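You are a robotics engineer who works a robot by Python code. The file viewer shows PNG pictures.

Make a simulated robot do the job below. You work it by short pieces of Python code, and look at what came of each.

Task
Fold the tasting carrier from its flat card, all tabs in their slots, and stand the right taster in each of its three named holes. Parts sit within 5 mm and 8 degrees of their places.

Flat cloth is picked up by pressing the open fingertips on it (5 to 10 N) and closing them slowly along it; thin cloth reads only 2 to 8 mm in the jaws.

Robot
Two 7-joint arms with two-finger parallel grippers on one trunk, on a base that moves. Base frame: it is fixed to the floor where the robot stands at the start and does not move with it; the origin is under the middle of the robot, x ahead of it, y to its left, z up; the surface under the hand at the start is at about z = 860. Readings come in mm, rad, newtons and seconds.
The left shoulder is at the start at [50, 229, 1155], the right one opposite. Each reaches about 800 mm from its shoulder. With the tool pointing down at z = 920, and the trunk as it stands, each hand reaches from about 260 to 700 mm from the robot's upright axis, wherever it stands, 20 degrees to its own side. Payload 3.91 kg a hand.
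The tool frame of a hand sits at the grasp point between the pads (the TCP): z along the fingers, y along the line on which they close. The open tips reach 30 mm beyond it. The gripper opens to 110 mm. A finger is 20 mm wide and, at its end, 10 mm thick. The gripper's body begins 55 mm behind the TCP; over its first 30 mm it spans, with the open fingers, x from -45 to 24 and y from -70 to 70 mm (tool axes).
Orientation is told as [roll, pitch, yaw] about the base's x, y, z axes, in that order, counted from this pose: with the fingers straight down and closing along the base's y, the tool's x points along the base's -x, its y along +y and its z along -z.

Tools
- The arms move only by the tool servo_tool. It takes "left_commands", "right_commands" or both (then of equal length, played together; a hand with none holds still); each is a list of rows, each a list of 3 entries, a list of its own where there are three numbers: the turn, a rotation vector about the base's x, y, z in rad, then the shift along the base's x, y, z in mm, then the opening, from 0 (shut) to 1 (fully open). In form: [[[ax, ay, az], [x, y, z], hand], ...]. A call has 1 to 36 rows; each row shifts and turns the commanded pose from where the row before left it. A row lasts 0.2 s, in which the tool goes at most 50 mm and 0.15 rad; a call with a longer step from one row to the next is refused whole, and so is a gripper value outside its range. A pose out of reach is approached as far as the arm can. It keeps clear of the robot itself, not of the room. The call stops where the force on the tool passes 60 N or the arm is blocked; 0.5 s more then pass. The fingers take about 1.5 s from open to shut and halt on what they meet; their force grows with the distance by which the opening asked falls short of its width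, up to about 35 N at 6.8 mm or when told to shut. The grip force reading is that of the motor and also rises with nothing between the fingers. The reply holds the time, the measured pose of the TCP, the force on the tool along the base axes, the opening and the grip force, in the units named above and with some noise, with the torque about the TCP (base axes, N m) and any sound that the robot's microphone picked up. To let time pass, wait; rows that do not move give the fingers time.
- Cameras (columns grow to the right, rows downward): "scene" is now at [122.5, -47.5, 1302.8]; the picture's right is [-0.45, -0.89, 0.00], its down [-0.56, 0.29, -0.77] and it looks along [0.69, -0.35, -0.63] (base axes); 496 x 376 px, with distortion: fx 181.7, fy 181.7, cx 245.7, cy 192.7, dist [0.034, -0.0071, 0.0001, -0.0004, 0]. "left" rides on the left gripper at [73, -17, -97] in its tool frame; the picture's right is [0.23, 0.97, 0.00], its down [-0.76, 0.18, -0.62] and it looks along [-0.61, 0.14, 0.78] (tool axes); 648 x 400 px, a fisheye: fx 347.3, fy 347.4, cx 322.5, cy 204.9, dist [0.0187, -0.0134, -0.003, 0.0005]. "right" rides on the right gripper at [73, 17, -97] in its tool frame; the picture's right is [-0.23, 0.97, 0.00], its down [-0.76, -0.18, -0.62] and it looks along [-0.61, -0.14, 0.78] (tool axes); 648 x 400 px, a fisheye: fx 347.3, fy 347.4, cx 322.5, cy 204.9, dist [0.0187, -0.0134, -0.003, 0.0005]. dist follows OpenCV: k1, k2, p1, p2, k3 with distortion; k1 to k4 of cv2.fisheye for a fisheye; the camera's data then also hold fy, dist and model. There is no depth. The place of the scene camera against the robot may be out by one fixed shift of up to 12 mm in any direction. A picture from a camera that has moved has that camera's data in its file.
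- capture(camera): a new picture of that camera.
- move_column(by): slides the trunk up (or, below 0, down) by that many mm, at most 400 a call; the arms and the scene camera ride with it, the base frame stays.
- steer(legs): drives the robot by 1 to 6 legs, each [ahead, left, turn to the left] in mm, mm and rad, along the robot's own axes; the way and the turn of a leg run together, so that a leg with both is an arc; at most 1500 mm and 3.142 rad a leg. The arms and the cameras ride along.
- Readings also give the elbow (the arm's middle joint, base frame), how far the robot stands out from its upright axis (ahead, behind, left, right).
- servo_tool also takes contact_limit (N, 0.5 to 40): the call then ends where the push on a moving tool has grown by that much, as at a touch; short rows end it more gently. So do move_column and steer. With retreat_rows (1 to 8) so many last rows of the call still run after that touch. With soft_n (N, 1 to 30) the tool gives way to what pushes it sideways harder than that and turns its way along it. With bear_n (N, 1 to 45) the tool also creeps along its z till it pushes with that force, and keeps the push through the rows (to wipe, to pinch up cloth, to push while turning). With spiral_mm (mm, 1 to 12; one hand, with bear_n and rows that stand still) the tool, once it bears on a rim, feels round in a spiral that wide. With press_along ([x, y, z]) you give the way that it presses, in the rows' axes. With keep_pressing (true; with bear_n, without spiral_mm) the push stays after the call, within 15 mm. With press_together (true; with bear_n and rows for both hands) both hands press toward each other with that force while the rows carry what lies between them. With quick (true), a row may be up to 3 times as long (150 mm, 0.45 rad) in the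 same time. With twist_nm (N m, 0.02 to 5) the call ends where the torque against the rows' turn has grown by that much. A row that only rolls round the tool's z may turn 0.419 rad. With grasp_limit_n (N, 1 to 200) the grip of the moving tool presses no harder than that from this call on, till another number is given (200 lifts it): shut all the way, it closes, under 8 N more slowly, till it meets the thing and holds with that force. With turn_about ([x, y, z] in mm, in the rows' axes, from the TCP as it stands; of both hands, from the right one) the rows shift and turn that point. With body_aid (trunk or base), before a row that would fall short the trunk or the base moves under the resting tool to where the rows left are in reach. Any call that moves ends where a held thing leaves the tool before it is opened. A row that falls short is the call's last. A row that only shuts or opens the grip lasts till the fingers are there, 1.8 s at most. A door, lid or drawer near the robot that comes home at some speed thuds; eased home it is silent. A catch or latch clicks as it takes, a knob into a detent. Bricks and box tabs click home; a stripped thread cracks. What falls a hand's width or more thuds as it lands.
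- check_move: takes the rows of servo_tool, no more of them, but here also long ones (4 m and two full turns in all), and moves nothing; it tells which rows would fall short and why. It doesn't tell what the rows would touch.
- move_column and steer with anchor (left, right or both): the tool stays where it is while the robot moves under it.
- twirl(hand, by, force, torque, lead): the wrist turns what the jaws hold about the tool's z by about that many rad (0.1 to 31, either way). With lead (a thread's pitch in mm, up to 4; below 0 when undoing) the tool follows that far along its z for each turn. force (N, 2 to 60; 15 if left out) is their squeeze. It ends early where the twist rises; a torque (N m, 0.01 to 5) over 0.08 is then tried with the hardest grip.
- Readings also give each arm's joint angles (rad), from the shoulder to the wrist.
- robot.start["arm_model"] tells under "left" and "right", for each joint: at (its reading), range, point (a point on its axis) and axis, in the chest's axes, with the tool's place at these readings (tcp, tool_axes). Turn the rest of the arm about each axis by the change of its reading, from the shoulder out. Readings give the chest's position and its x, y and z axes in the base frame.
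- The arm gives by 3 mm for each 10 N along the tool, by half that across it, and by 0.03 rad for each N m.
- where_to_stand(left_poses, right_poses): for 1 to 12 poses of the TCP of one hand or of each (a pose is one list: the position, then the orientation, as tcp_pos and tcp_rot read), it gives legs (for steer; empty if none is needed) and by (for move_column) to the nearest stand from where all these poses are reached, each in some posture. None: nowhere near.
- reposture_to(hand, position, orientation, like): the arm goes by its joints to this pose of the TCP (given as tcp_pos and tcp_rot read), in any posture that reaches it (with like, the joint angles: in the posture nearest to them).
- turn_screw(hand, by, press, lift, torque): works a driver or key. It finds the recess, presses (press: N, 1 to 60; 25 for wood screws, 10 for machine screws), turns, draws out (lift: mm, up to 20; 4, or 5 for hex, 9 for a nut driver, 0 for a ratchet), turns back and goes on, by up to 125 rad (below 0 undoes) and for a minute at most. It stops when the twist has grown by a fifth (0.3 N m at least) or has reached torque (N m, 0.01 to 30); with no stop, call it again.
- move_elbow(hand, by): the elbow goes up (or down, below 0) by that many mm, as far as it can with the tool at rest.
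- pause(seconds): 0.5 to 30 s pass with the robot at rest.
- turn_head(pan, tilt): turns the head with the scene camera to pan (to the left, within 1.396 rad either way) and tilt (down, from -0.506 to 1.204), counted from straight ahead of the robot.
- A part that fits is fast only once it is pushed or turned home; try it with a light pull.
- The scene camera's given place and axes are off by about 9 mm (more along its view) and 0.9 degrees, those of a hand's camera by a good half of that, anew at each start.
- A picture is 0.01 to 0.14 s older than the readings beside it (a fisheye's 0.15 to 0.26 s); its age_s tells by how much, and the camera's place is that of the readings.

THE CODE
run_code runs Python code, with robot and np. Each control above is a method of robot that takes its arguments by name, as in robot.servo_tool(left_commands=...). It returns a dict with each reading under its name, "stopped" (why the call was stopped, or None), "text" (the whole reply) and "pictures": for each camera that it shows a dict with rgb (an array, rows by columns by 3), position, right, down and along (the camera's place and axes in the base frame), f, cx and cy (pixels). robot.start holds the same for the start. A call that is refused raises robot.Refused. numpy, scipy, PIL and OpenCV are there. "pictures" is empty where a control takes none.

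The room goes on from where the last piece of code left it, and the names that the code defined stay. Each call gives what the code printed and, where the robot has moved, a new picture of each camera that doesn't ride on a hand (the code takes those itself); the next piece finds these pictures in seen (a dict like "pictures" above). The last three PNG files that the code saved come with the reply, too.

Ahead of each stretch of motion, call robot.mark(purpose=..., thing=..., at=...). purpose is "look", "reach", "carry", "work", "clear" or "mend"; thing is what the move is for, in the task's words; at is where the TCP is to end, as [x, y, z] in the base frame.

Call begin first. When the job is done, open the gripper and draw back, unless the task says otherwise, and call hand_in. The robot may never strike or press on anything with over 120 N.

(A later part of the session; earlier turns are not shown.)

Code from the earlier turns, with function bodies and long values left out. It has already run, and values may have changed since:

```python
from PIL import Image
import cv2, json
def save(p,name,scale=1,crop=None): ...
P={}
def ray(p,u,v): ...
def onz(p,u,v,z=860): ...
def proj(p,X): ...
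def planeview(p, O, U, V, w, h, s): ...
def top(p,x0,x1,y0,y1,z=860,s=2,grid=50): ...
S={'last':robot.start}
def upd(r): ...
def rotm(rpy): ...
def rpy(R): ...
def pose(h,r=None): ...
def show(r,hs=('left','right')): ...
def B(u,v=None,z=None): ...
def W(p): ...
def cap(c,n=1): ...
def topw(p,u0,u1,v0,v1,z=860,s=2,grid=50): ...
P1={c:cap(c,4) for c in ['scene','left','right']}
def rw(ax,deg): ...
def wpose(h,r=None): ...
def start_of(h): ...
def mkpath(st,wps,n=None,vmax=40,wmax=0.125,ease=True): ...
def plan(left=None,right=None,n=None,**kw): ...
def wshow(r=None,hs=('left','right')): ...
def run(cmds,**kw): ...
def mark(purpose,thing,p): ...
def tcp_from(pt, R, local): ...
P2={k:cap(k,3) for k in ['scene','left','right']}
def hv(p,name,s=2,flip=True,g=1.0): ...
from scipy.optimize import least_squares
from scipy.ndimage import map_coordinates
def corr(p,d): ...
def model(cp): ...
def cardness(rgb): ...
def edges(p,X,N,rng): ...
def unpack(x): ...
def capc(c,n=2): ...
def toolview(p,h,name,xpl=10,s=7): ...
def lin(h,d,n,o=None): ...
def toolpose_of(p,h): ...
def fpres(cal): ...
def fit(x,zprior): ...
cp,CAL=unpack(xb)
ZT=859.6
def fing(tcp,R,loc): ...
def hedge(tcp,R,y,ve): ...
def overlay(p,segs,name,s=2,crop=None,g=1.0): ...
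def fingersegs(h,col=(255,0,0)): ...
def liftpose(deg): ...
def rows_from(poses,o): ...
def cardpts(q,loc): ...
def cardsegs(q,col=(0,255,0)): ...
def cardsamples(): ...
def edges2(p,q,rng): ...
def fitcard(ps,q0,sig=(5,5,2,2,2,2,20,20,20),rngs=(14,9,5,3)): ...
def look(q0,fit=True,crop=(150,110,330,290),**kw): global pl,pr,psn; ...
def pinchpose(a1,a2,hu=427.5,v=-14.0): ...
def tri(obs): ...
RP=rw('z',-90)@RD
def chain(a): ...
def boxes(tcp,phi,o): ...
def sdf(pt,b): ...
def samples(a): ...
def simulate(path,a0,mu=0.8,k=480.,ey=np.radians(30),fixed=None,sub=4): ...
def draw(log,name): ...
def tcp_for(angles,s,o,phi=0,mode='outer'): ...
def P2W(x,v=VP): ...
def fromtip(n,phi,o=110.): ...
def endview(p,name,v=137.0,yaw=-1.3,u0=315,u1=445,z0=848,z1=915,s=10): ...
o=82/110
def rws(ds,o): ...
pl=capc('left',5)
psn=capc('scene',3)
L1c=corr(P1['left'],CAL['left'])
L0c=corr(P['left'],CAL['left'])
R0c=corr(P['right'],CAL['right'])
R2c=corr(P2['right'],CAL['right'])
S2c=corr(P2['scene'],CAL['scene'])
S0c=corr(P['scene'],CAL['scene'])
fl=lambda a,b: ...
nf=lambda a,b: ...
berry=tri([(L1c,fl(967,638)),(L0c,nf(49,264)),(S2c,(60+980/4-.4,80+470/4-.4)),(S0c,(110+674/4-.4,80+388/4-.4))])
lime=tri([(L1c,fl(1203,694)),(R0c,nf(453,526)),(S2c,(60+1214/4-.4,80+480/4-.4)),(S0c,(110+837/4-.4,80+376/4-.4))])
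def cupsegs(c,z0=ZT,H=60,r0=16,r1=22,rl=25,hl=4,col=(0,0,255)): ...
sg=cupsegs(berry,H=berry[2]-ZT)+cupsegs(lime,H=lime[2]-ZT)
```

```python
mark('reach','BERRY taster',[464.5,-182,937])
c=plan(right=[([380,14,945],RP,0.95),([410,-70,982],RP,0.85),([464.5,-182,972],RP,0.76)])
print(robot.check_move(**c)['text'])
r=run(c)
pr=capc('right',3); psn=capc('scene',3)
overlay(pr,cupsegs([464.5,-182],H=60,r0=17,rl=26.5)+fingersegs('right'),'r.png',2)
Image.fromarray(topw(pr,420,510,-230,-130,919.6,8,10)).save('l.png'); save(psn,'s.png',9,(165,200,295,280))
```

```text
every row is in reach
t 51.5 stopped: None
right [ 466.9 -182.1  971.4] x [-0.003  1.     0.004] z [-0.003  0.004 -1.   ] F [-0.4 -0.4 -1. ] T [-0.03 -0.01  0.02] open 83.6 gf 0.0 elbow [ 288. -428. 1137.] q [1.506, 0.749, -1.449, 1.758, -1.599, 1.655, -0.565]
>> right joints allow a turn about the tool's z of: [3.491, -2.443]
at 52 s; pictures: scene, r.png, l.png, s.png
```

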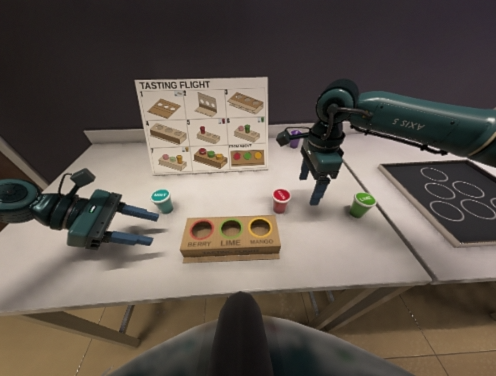

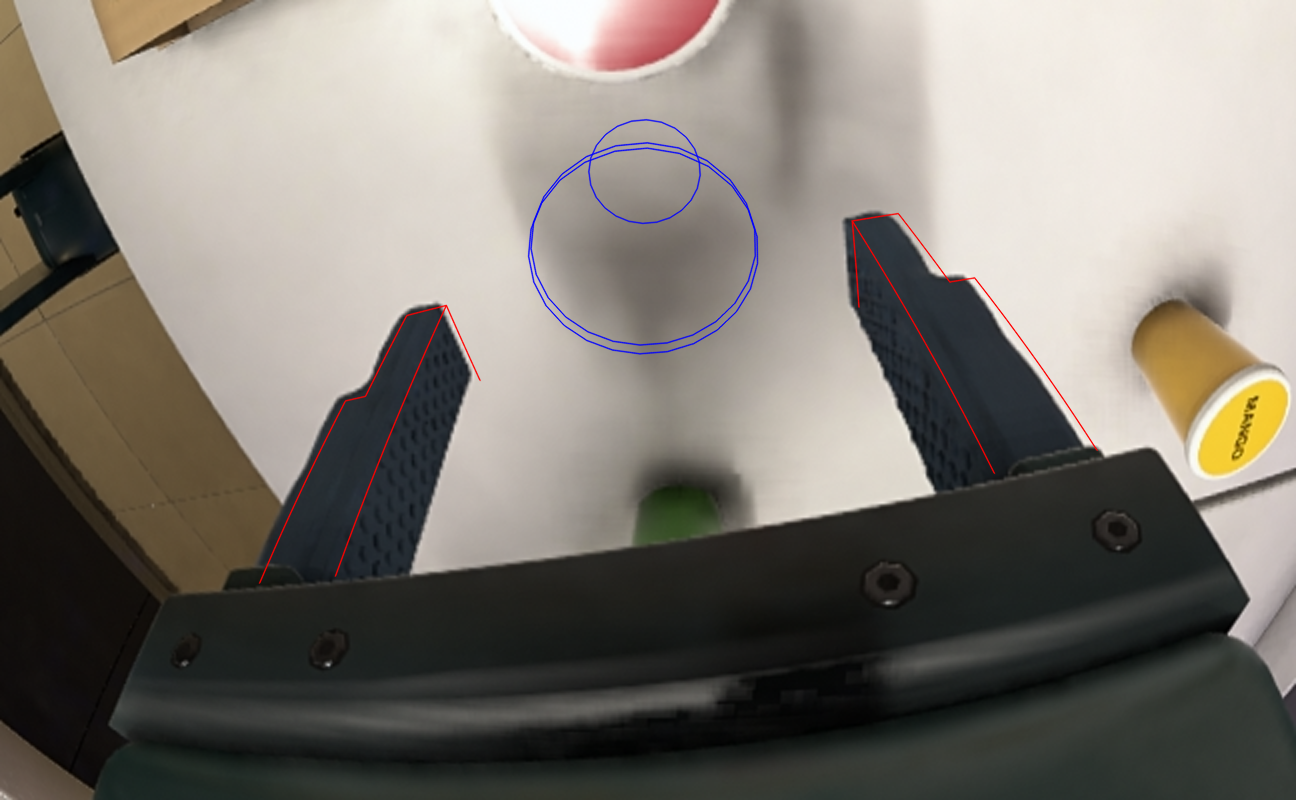

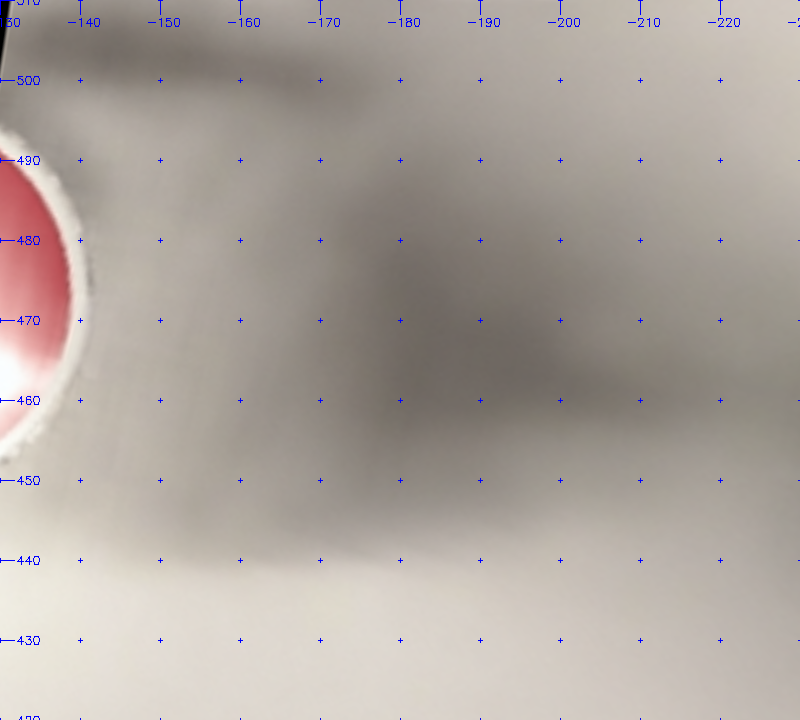

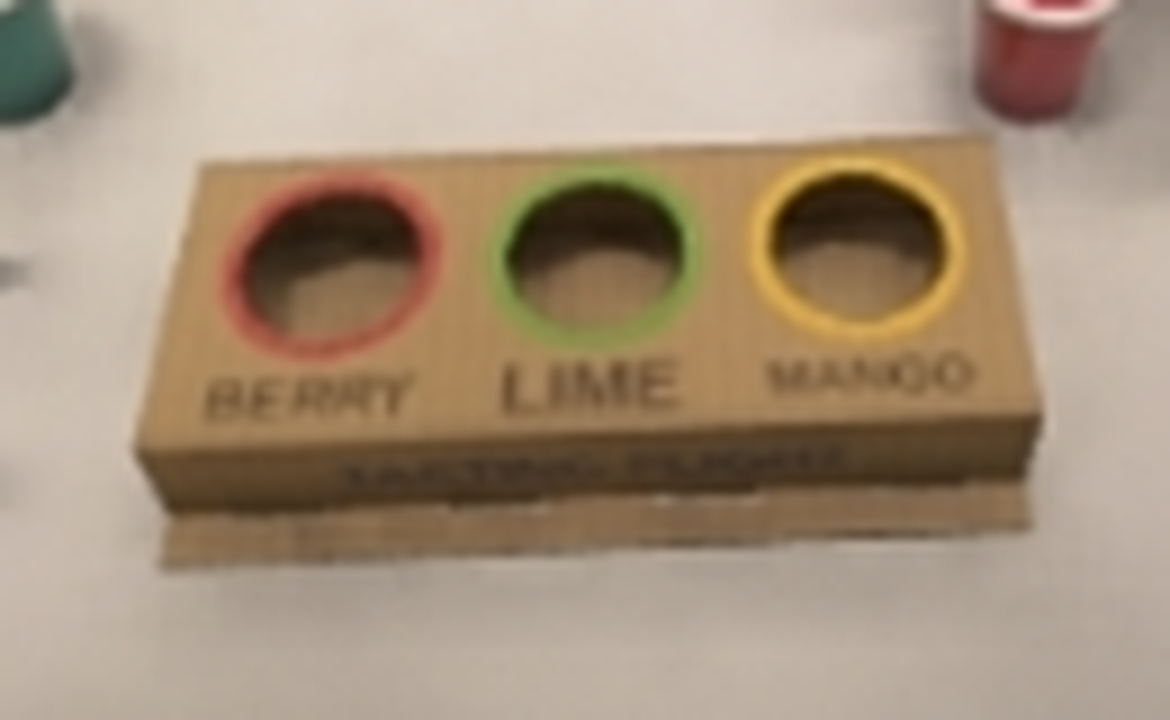

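```python
print(S['last']['text'])
r=upd(robot.pause(seconds=1.0)); print([l for l in r['text'].split('\n') if 'heard' in l])
pr=capc('right',3); psn=capc('scene',4); pl=capc('left',2)
Image.fromarray(topw(psn,300,900,-420,300,919.6,1.7,50)).save('a.png')
Image.fromarray(topw(S2c,300,900,-420,300,919.6,1.7,50)).save('b.png')
Image.fromarray(topw(pr,420,720,-330,-80,919.6,3.5,10)).save('r.png')
```

```text
clock: 51.5
left_tcp_pos: [558.9, 16.4, 940.6]
left_tcp_rot: [0.0, 0.961, 1.439]
left_contact_force: [-0.5, -0.2, 0.2]
left_wrist_torque: [0.01, 0.0, -0.01]
left_opening: 55.1
left_grasp_force: 0.0
left_joint angles: [1.115, 1.391, -1.403, 1.998, 2.332, -0.869, 1.812]
left_elbow: [369.2, 375.6, 1118.4]
right_tcp_pos: [556.5, -396.3, 971.4]
right_tcp_rot: [-0.003, 0.004, -1.784]
right_contact_force: [-0.5, -0.3, -1.0]
right_wrist_torque: [-0.03, 0.0, 0.02]
right_opening: 83.6
right_grasp_force: 0.0
right_joint angles: [1.506, 0.749, -1.449, 1.758, -1.599, 1.655, -0.565]
right_elbow: [329.6, -597.8, 1137.2]
right joints allow a turn about the tool's z of: [3.491, -2.443]
trunk travel left (down, up): [-369.0, 134.0]
robot x, y, heading: [142.2, -115.9, -0.215]
stands out: [524.0, 295.0, 593.0, 490.0]
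chest position: [137.7, -116.6, 1148.9]
chest axes: [[0.9765, -0.2154, 0.0], [0.2154, 0.9765, -0.0001], [0.0001, 0.0001, 1.0]]
head pan, tilt: [-0.052, 0.782]
[]
at 53 s; pictures: scene, a.png, b.png, r.png
```

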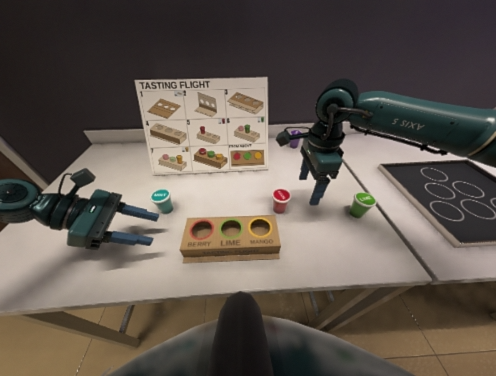

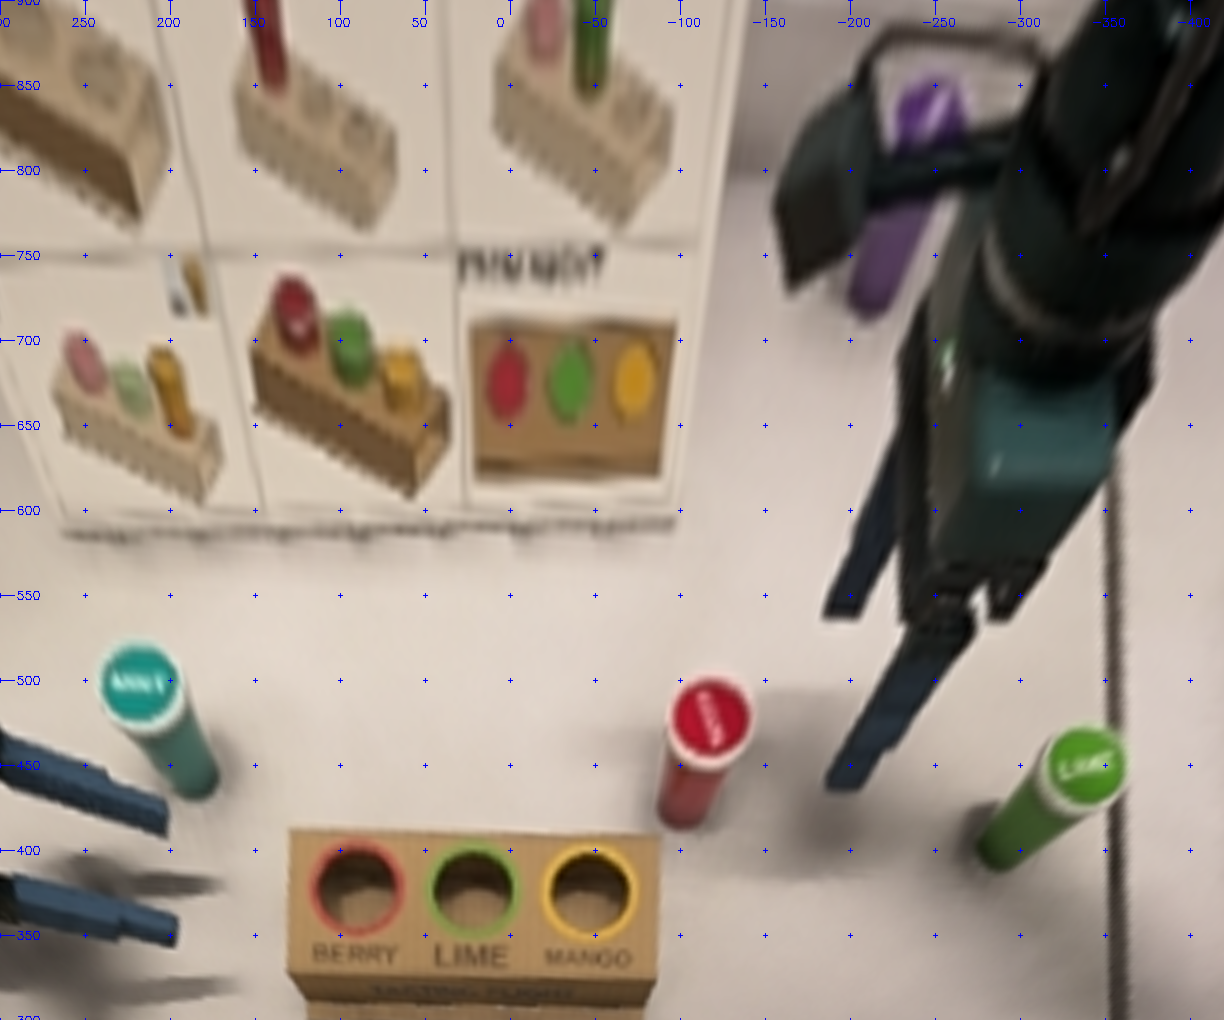

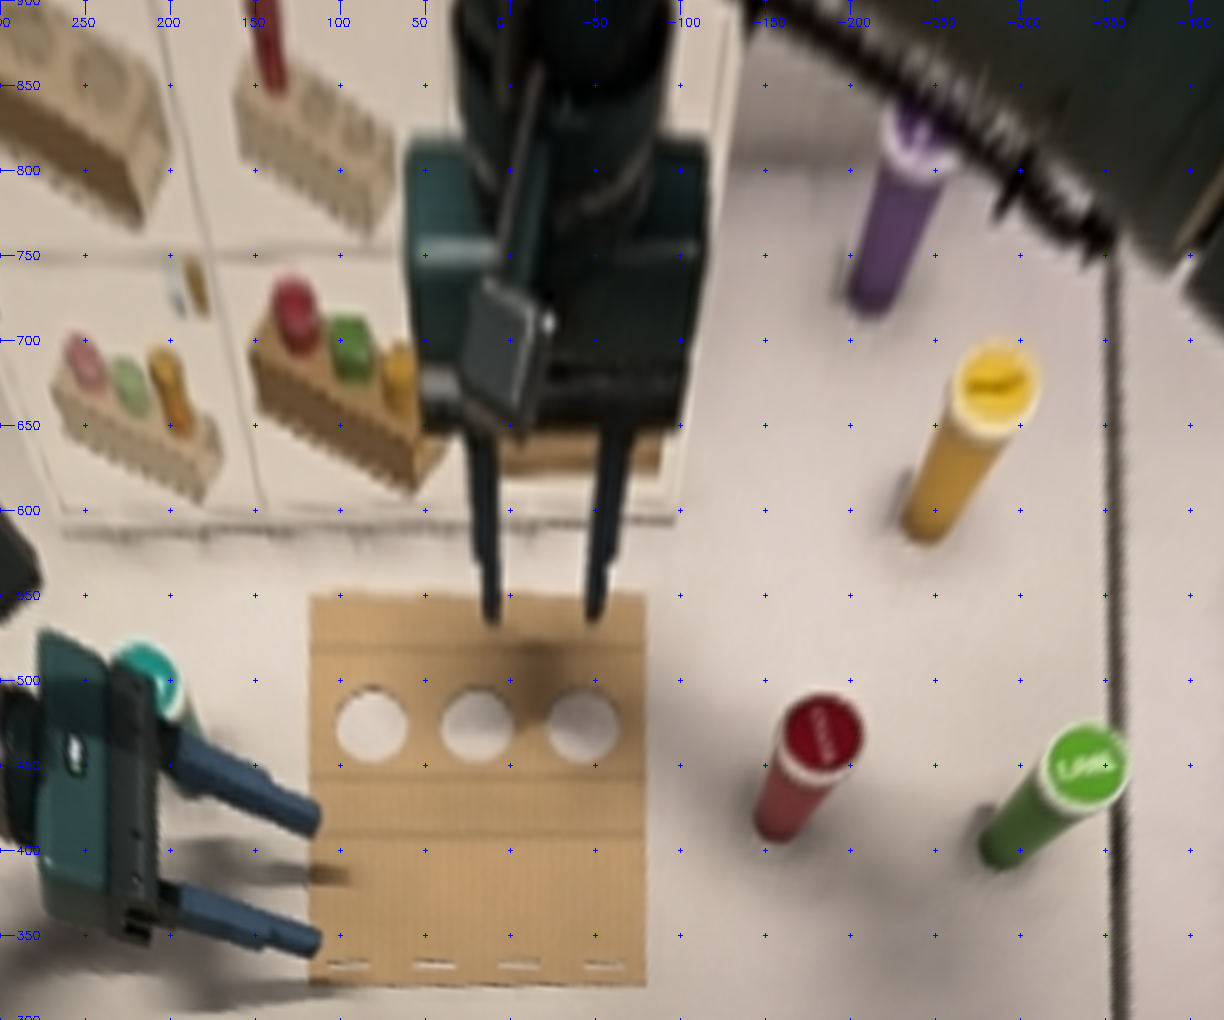

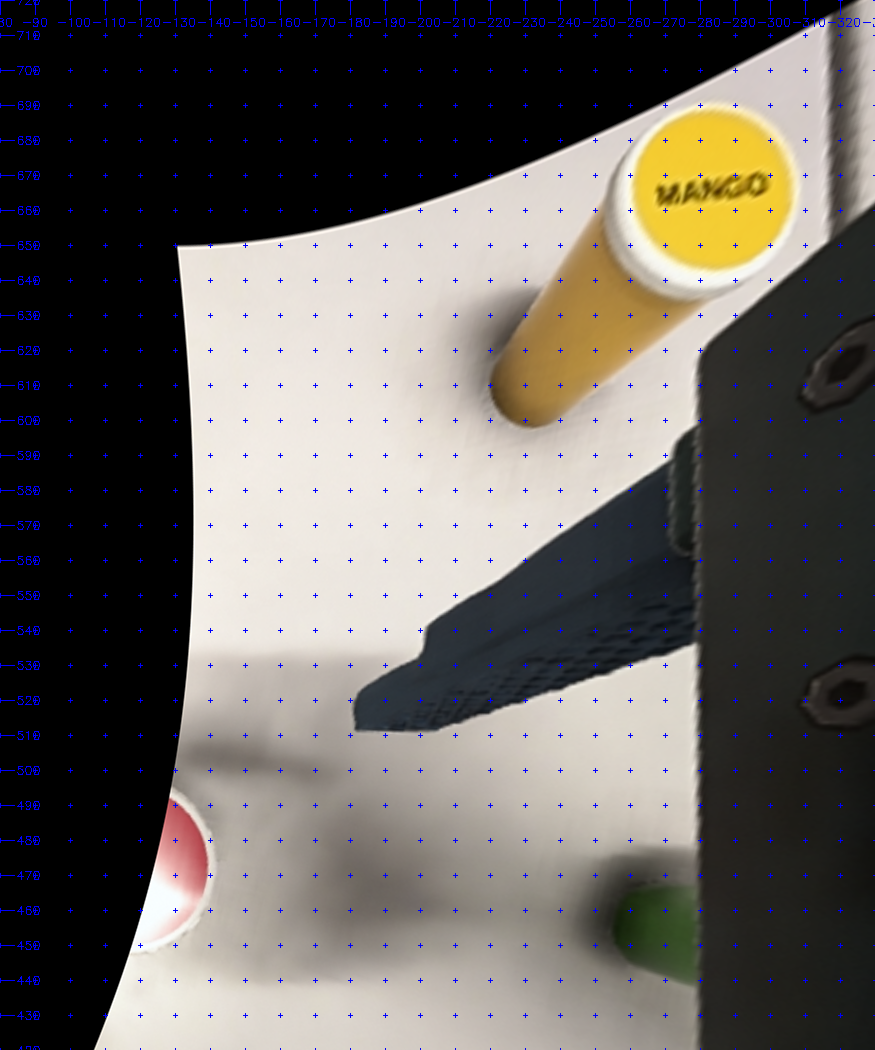

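```python
mark('reach','BERRY taster',[473,-115.5,937])
r=run(plan(right=[([471,-135,969],RP,0.76),([473,-115.5,960],RP,0.76)],vmax=25))
pr=capc('right',3)
overlay(pr,cupsegs([473,-115.5],H=60,r0=17,rl=26)+fingersegs('right'),'r.png',2)
Image.fromarray(topw(pr,425,520,-165,-65,919.6,8,10)).save('l.png')
```

```text
t 53.9 stopped: None
right [ 472.4 -118.   960. ] x [0. 1. 0.] z [ 0.004 -0.    -1.   ] F [ 0.3  0.5 -0.4] T [ 0.   -0.02  0.01] open 83.6 gf 0.2 elbow [ 324. -376. 1128.] q [1.494, 0.56, -1.466, 1.681, -1.632, 1.641, -0.457]
>> right joints allow a turn about the tool's z of: [3.491, -2.443]
at 54 s; pictures: scene, r.png, l.png
```

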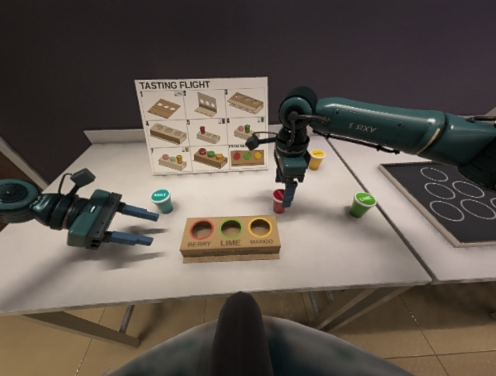

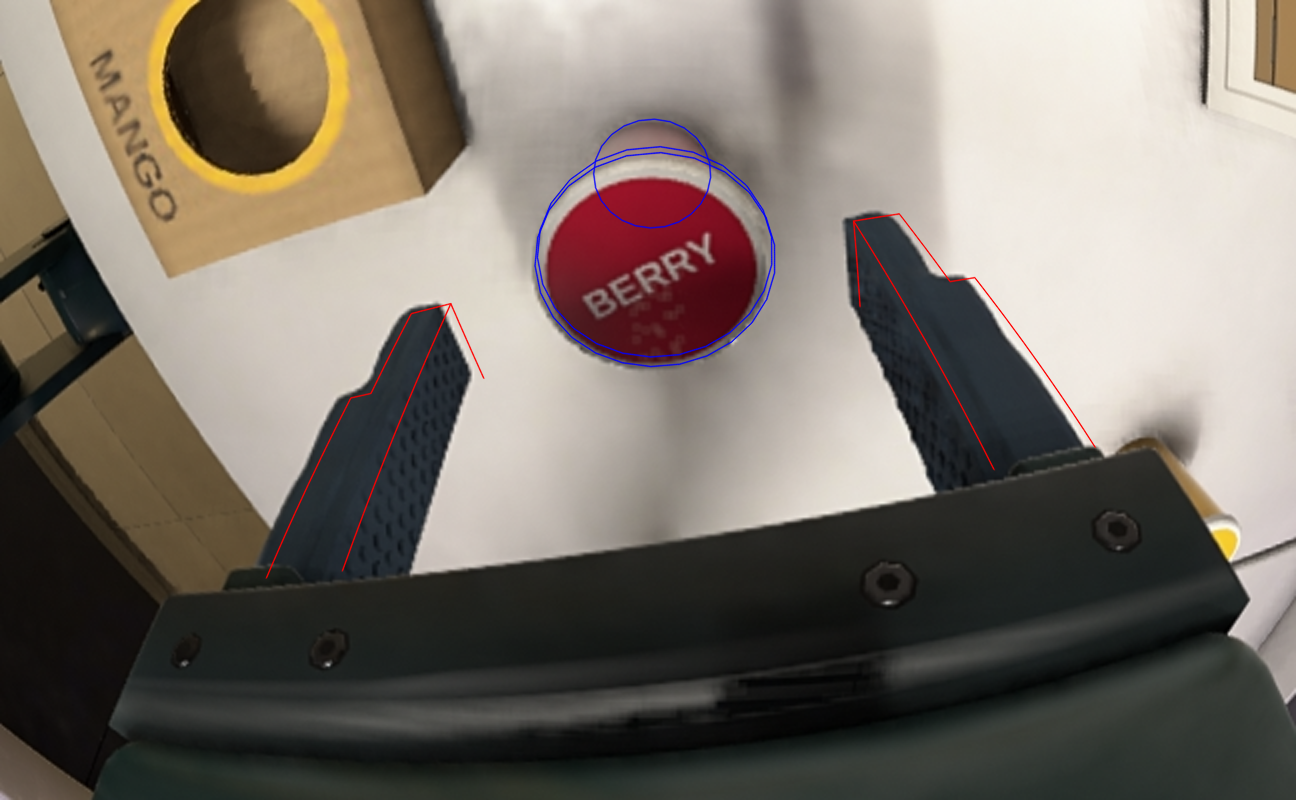

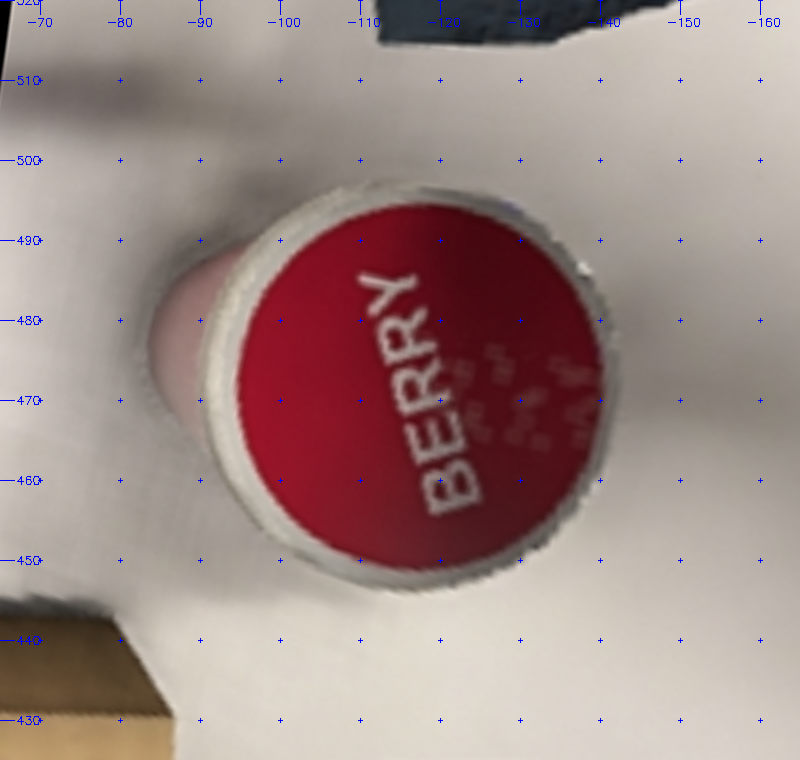

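```python
mark('reach','BERRY taster',[473,-117.3,936.5])
rows=rws([[0.4,0.4,-7]],0.72)+rws([[0.4,0.3,-11]],0.67)+rws([[0,0,-5.5]],0.62)+rws([[0,0,0]],0.3)
r=run({'right_commands':rows},grasp_limit_n=9)
pr=capc('right',3)
overlay(pr,fingersegs('right'),'r.png',2)
Image.fromarray(topw(pr,425,520,-165,-65,919.6,8,10)).save('l.png')
psn=capc('scene',4); Image.fromarray(topw(psn,300,470,-130,170,900,4,10)).save('s.png')
```

```text
t 56.5 stopped: None
right [ 472.6 -114.   937.7] x [0. 1. 0.] z [ 0.004 -0.    -1.   ] F [0.2 0.  0.3] T [-0.01  0.02  0.05] open 51.7 gf 9.3 elbow [ 320. -374. 1120.] q [1.456, 0.555, -1.487, 1.674, -1.669, 1.602, -0.459]
>> right joints allow a turn about the tool's z of: [3.491, -2.443]
at 57 s; pictures: scene, r.png, l.png, s.png
```

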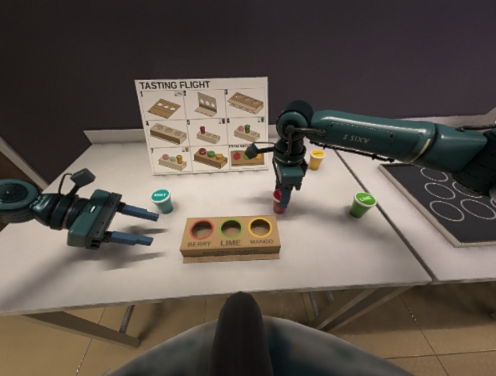

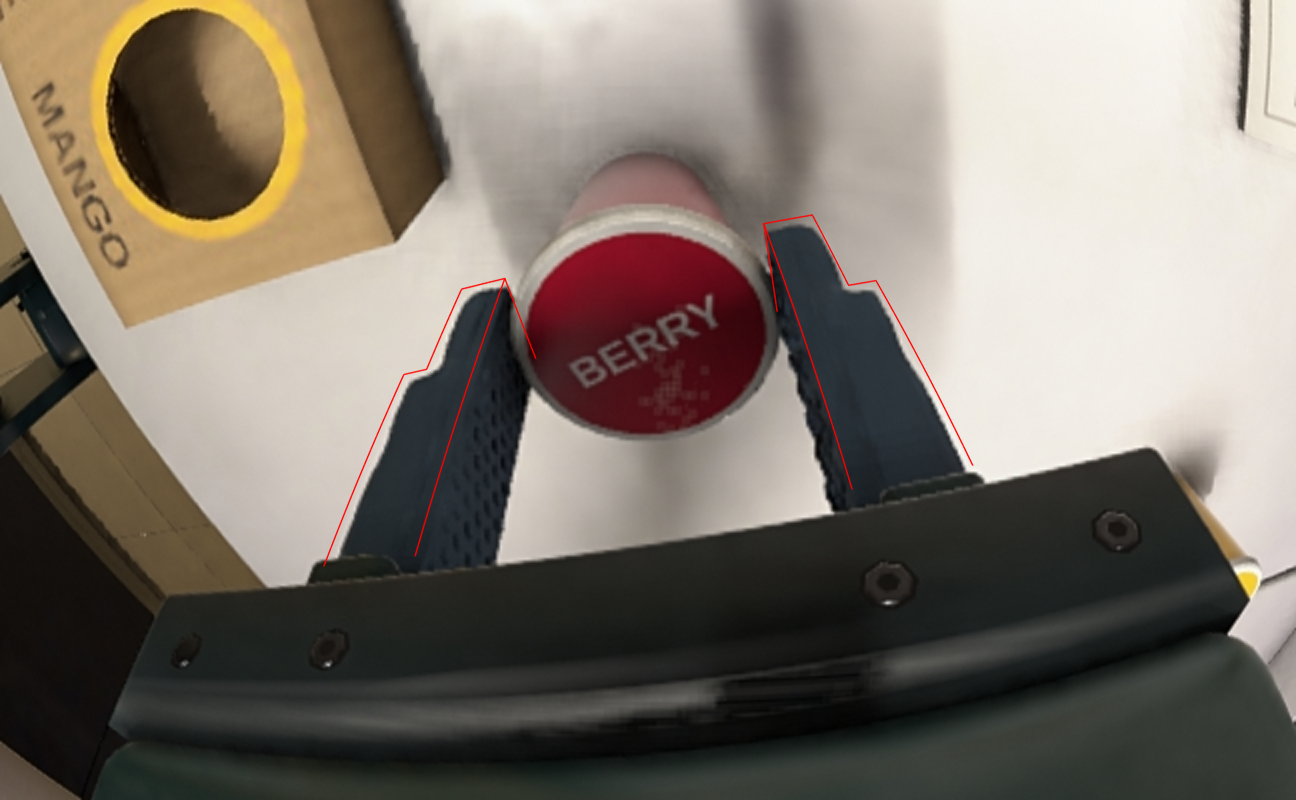

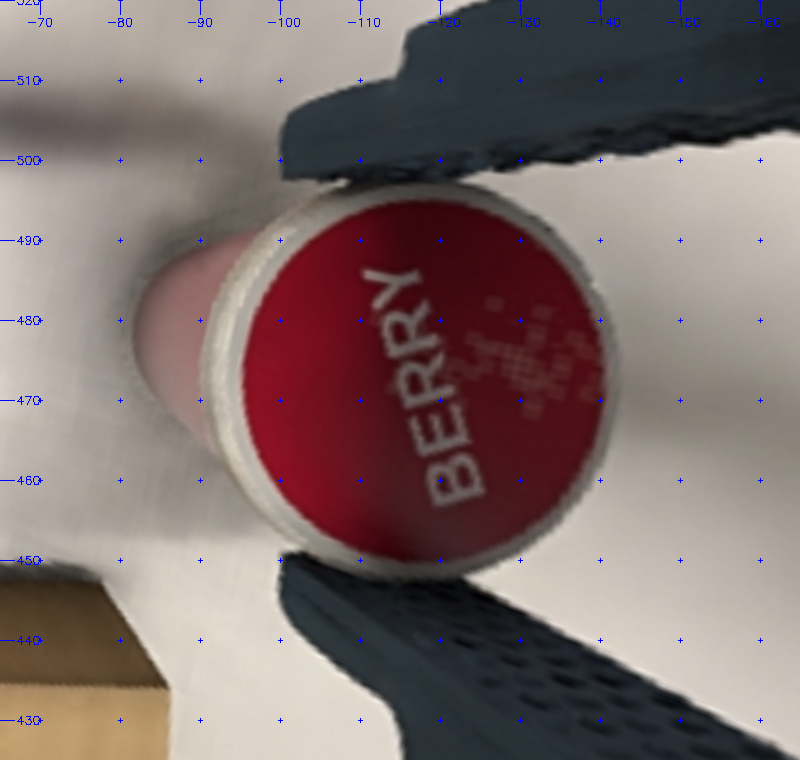

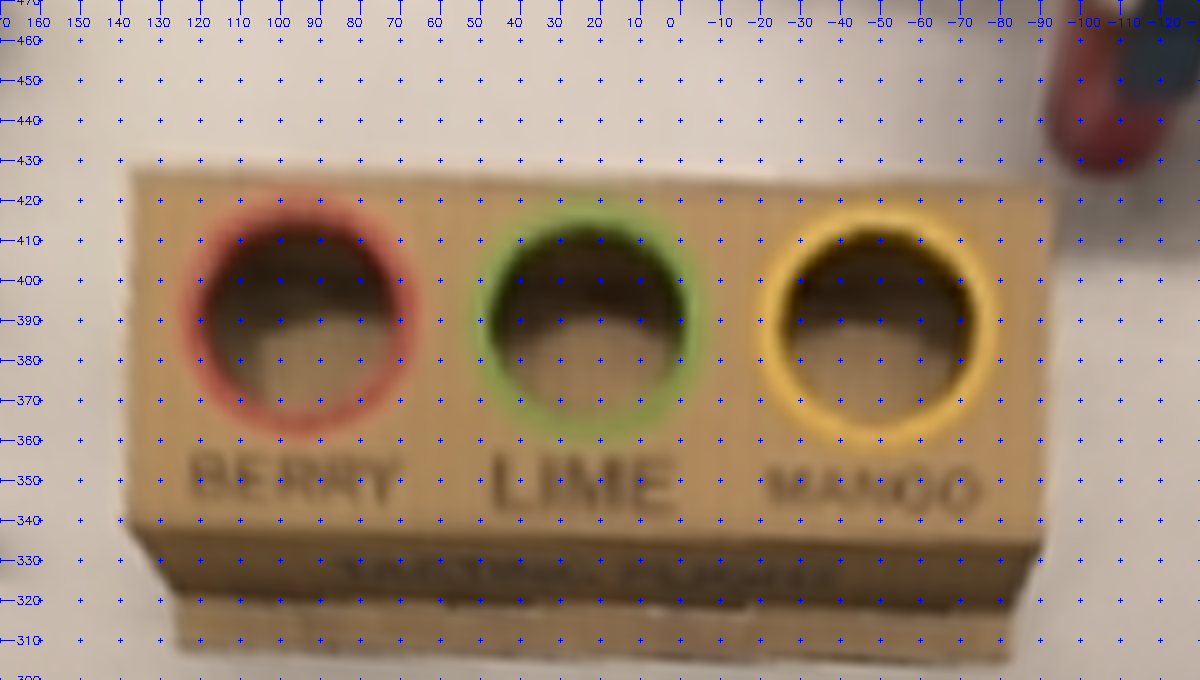

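```python
def hue_mask(im,name):
    hsv=cv2.cvtColor(im,cv2.COLOR_RGB2HSV).astype(int); h,s,v=hsv[...,0],hsv[...,1],hsv[...,2]
    if name=='red': return ((h<6)|(h>165))&(s>115)&(v>40)
    if name=='green': return (h>31)&(h<70)&(s>95)&(v>35)
    if name=='yellow': return (h>=19)&(h<31)&(s>150)&(v>70)
def circ(p,c,z,name,r_true,rr=(0.75,1.25),s=6,show=None):
    R_=int(r_true*1.6); im=topw(p,c[0]-R_,c[0]+R_,c[1]-R_,c[1]+R_,z,s,0); m=hue_mask(im,name).astype(float)
    cc=np.array([R_*s,R_*s],float)
    for it in range(3):
        pts=[]
        for t in np.linspace(0,2*np.pi,120,endpoint=False):
            rs=np.arange(rr[0]*r_true*s,rr[1]*r_true*s); q=cc+rs[:,None]*[np.cos(t),np.sin(t)]
            v=map_coordinates(m,[q[:,1],q[:,0]],order=1); k=np.where((v[:-1]>0.5)&(v[1:]<=0.5))[0]
            k=[j for j in k if j>=8 and v[j-8:j].mean()>0.8 and v[j+1:j+9].mean()<0.2]
            if len(k): pts.append(q[k[0]])
        pts=np.array(pts)
        f=lambda x:np.linalg.norm(pts-x[:2],axis=1)-x[2]
        x=least_squares(f,[*cc,r_true*s*0.97],loss='cauchy',f_scale=1.5).x; cc=x[:2]
    cen=np.array([c[0]+R_-x[1]/s,c[1]+R_-x[0]/s,z]); cam=W(p['position']); k=r_true/(x[2]/s)
    out=cam+(cen-cam)*k
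    if show:
        im=im.copy()
        for q in pts: cv2.circle(im,(int(q[0]),int(q[1])),1,(0,0,255),-1)
        cv2.circle(im,(int(x[0]),int(x[1])),int(x[2]),(255,255,255),1); Image.fromarray(im).save(show)
    print(name,'n',len(pts),'inl',int((np.abs(f(x))<3).sum()),'at plane',cen.round(1),'r',round(x[2]/s,1),'scaled',out.round(1)); return out
tp,Rn=wpose('right')
lid=circ(pr,[472,-118],919.6,'red',23.5,show='a.png'); print('lid-tcp',lid-tp)
hm=circ(pr,[388,-48],899,'yellow',29.4,rr=(0.85,1.2),show='b.png')
mark('carry','BERRY taster',[392,96,939.5])
c=plan(right=[([466,-106,985],RP,0.3),([430,-20,1003],RP,0.3),([392.5,98,988],RP,0.3)],vmax=36)
print(len(c['right_commands']),robot.check_move(**c)['text'])
```

```text
red n 120 inl 120 at plane [ 472.4 -117.8  919.6] r 22.4 scaled [ 471.7 -121.1  914.4]
lid-tcp [ -0.90451573  -7.18974656 -23.29551785]
yellow n 115 inl 102 at plane [388.8 -50.4 899. ] r 29.0 scaled [387.3 -50.5 897.1]
9 every row is in reach
at 57 s; pictures: scene, a.png, b.png
```

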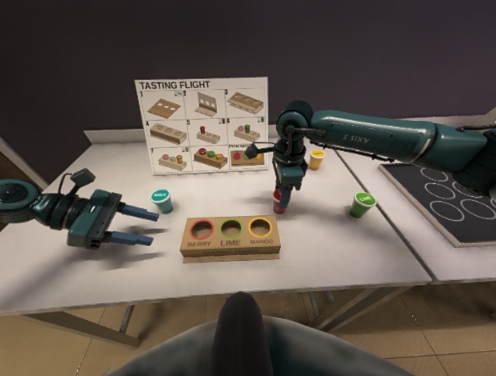

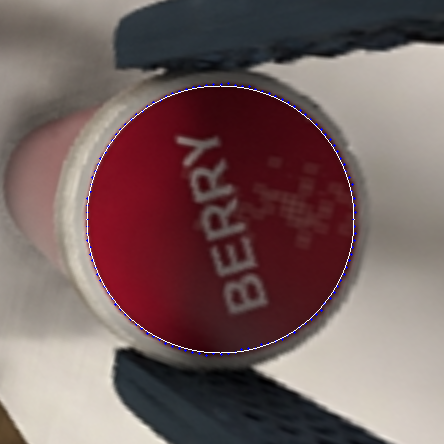

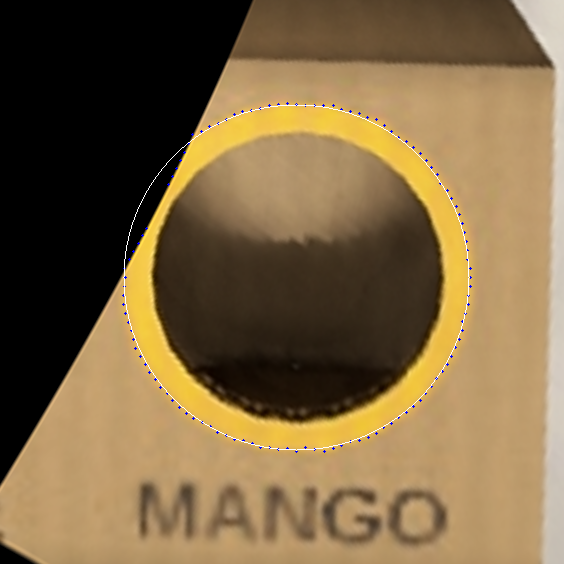

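```python
off=lid-tp
mark('carry','BERRY taster',[391,99.5,939.5])
c=plan(right=[([467,-107,985],RP,0.3),([430,-20,1003],RP,0.3),([391,99.5,988],RP,0.3)],vmax=34)
r=run(c)
pr=capc('right',3); tp,Rn=wpose('right')
hv(pr,'r.png',flip=False)
lid=circ(pr,tp[:2]+off[:2],tp[2]+off[2],'red',23.5,show='a.png'); print('lid-tcp',lid-tp)
Image.fromarray(topw(pr,330,440,-20,150,897,6,10)).save('b.png')
```

```text
t 58.9 stopped: None
right [391.6  98.6 987.3] x [0. 1. 0.] z [-0.007  0.    -1.   ] F [ 0.3  0.8 -0.9] T [0.03 0.02 0.01] open 51.7 gf 8.5 elbow [ 358. -200. 1152.] q [1.566, -0.033, -1.48, 1.492, -1.578, 1.662, -0.047]
>> right joints allow a turn about the tool's z of: [2.967, -2.967]
red n 111 inl 108 at plane [389.8  93.  964. ] r 23.8 scaled [390.1  94.1 965.7]
lid-tcp [ -1.48187675  -4.55423621 -21.60660064]
at 59 s; pictures: scene, r.png, a.png, b.png
```

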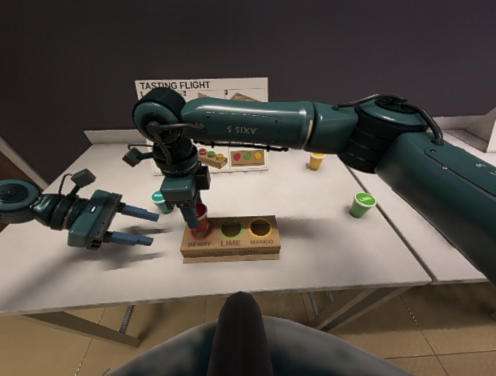

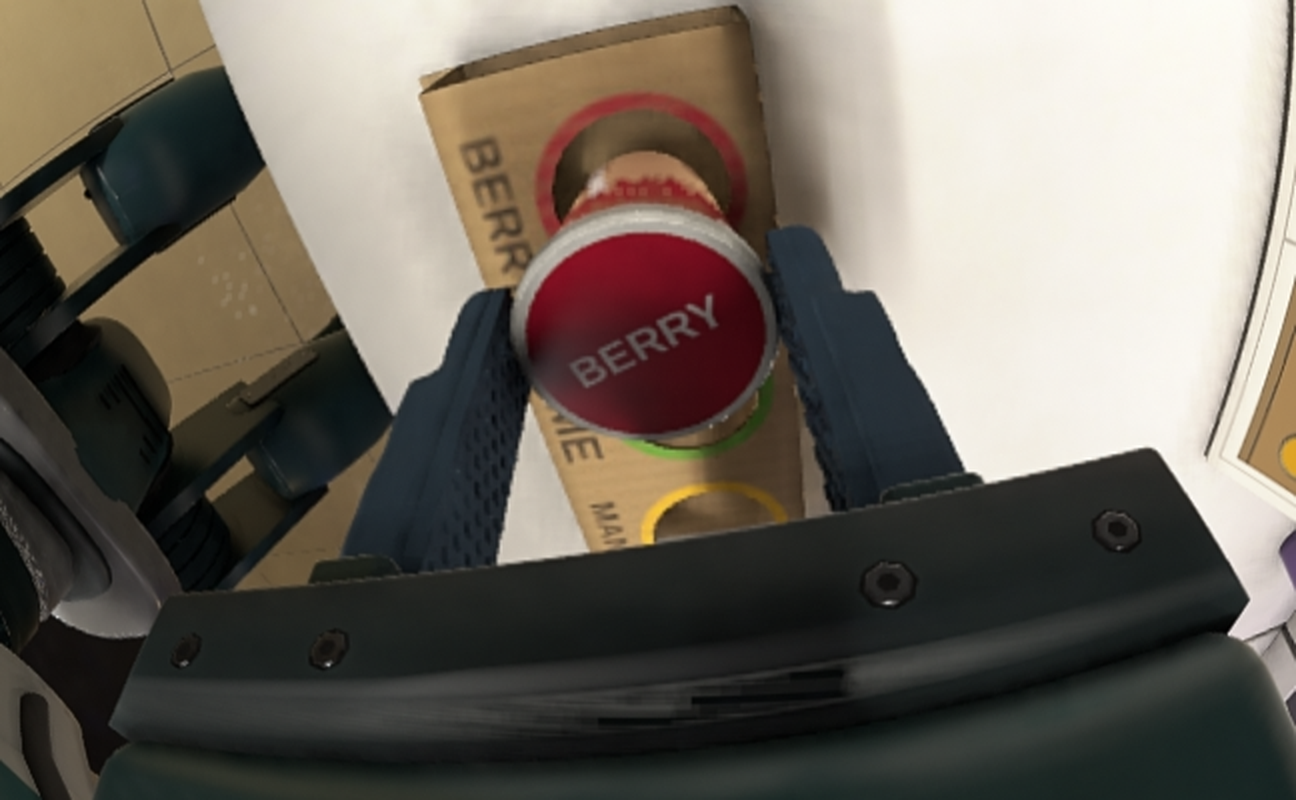

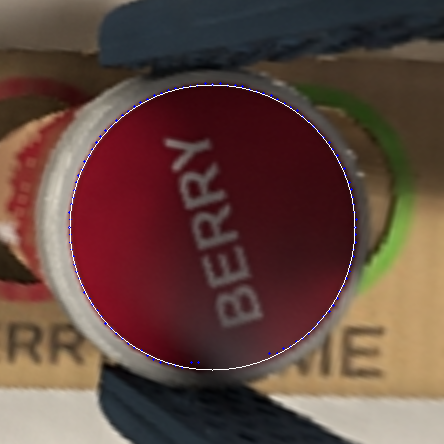

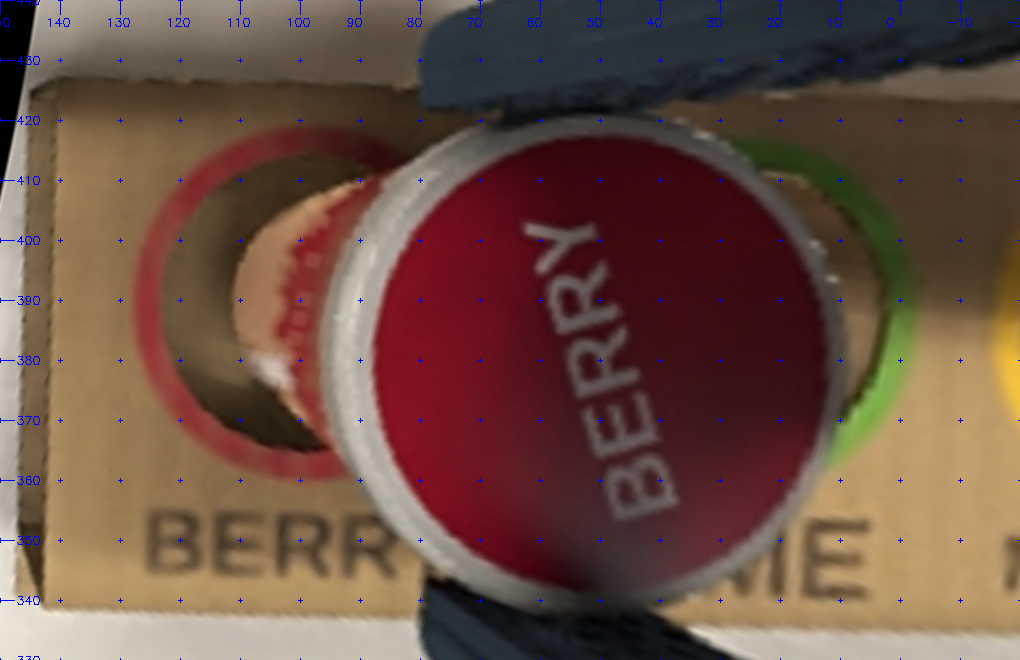

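```python
def fresh():
    r=robot.capture(camera='right'); 
    if 'right_tcp_pos' in r: S['last']={**S['last'],**{k:v for k,v in r.items() if k.startswith(('left_','right_'))}}
    return r
rr=fresh(); print([k for k in rr.keys()][:8]); print(wpose('right')[0],W(pr['position']))
def tcp_of(p,h='right'):
    # tool pose that belongs to a (corrected) picture
    ref=corr(P['right'],CAL['right']); tp0,Rt0=pose('right',robot.start)
    M0=np.stack([ref['right'],ref['down'],ref['along']],1); M=np.stack([p['right'],p['down'],p['along']],1)
    Rt=M@M0.T@Rt0; return W(p['position']+M@M0.T@(tp0-ref['position'])),Rt
print(tcp_of(pr)[0])
cam=W(pr['position'])
for zb in (904,907): print('bottom left edge',cam[1]+(111-cam[1])*(cam[2]-zb)/(cam[2]-897))
```

```text
['stopped', 'text', 'taken', 'pictures']
[391.56374725  98.61314234 987.3       ] [ 407.54260197  167.37365987 1080.1375382 ]
[390.96674984  98.35113896 986.33463159]
bottom left edge 113.15475004718579
bottom left edge 114.07821435312256
at 59 s; pictures: none, as the robot has not moved
```

```python
mark('carry','BERRY taster',[391,102,939.5])
r=run({'right_commands':rws([[-0.2,2.2,-5],[-0.1,1.3,-11],[0,0,-14],[0,0,-9],[0,0,-3]],0.3)})
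pr=capc('right',3); tp=tcp_of(pr)[0]; print(tp)
lid=circ(pr,tp[:2]+[-1,-4.5],tp[2]-22,'red',23.5); print('lid-tcp',lid-tp)
Image.fromarray(topw(pr,330,440,20,150,897,7,10)).save('b.png')
pl=capc('left',3); hv(pl,'l.png',flip=False)
```

```text
t 60.2 stopped: None
right [391.5 102.3 944.5] x [0.001 1.    0.001] z [-0.005  0.001 -1.   ] F [-0.2  1.  -0.6] T [-0.03 -0.01 -0.01] open 51.7 gf 9.0 elbow [ 359. -196. 1130.] q [1.499, -0.04, -1.543, 1.485, -1.639, 1.595, -0.049]
>> right joints allow a turn about the tool's z of: [2.967, -2.967]
[391.39905682 102.952227   945.66474418]
red n 109 inl 107 at plane [390.3  97.8 923.7] r 23.8 scaled [390.5  98.6 925. ]
lid-tcp [ -0.92714086  -4.3537437  -20.71382332]
at 60 s; pictures: scene, b.png, l.png
```

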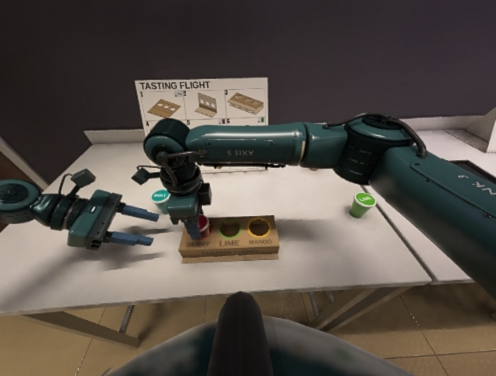

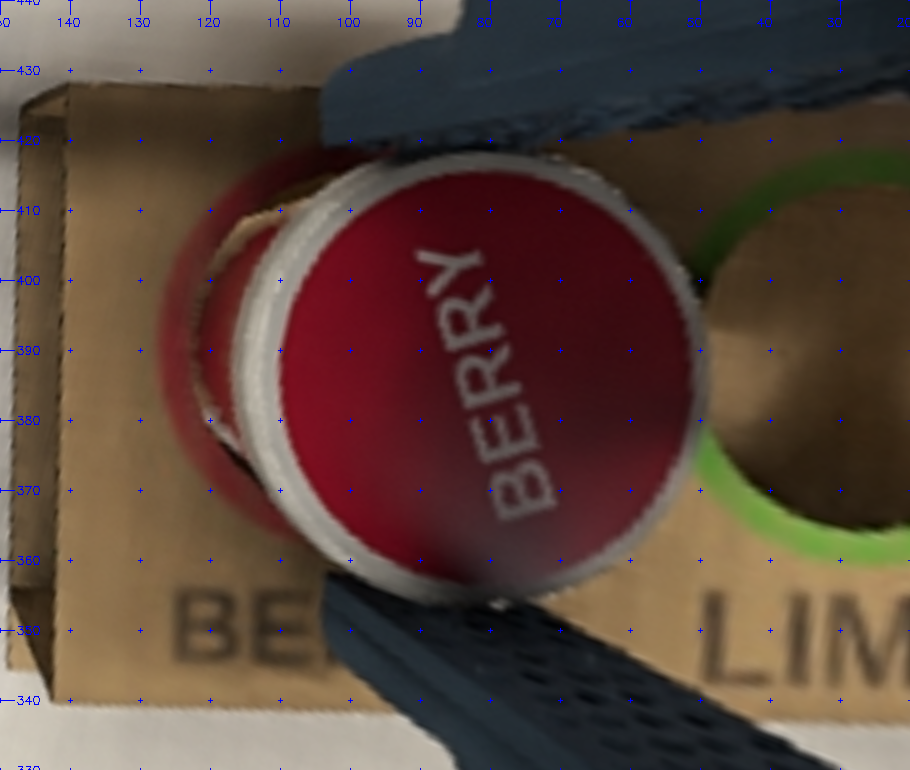

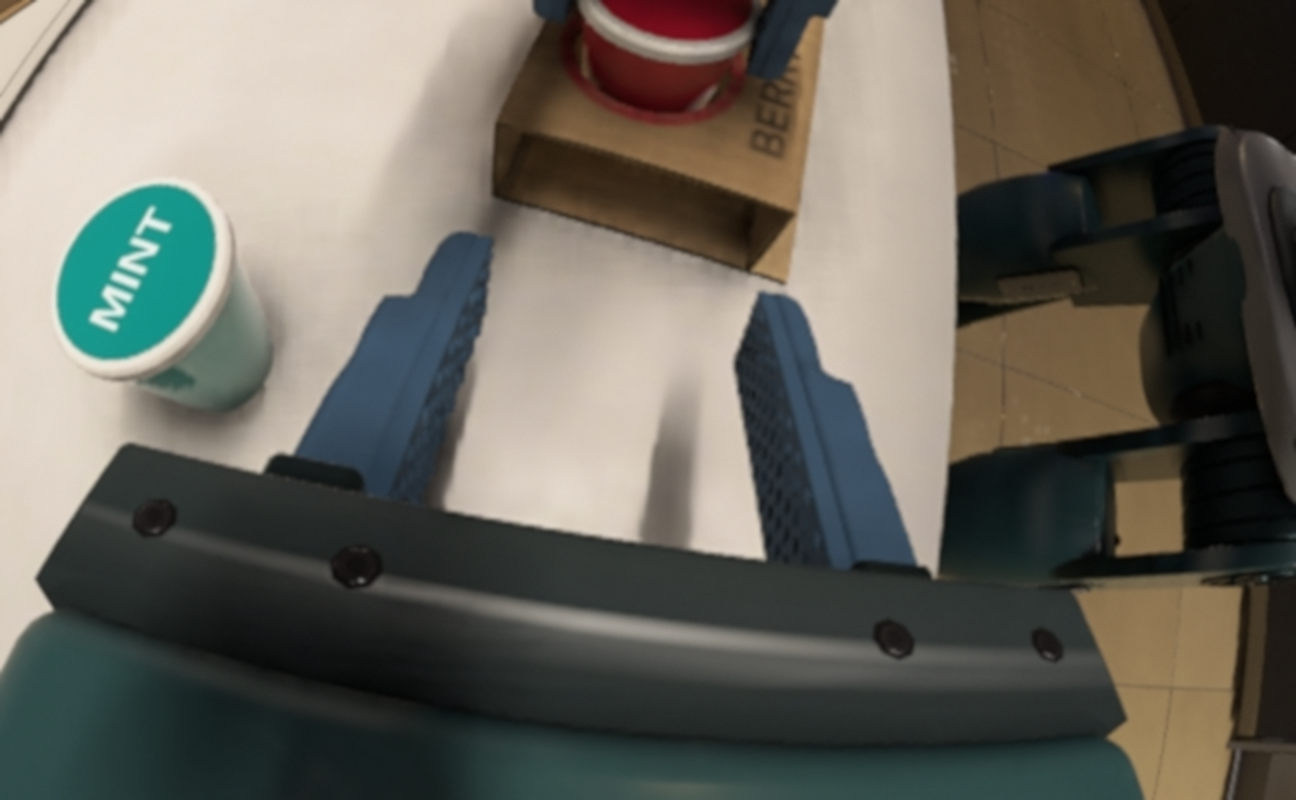

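```python
r=run({'right_commands':rws([[0,-0.1,-2.5]]*4,0.3)},contact_limit=2)
```

```text
t 61.6 stopped: stopped in row 4 (right hand): the force on the tool changed by as much as was asked; the commanded pose now lies on the row's line, as far along as the tool got
right [391.7 102.1 938.9] x [ 0.001  1.    -0.001] z [-0.005 -0.001 -1.   ] F [ 0.2 -0.6  1.1] T [-0.04  0.02 -0.01] open 51.7 gf 9.6 elbow [ 357. -197. 1127.] q [1.492, -0.038, -1.552, 1.485, -1.646, 1.588, -0.049]
>> right joints allow a turn about the tool's z of: [2.967, -2.967]
>> stopped in row 4 (right hand): the force on the tool changed by as much as was asked; the commanded pose now lies on the row's line, as far along as the tool got
at 62 s; pictures: scene
```

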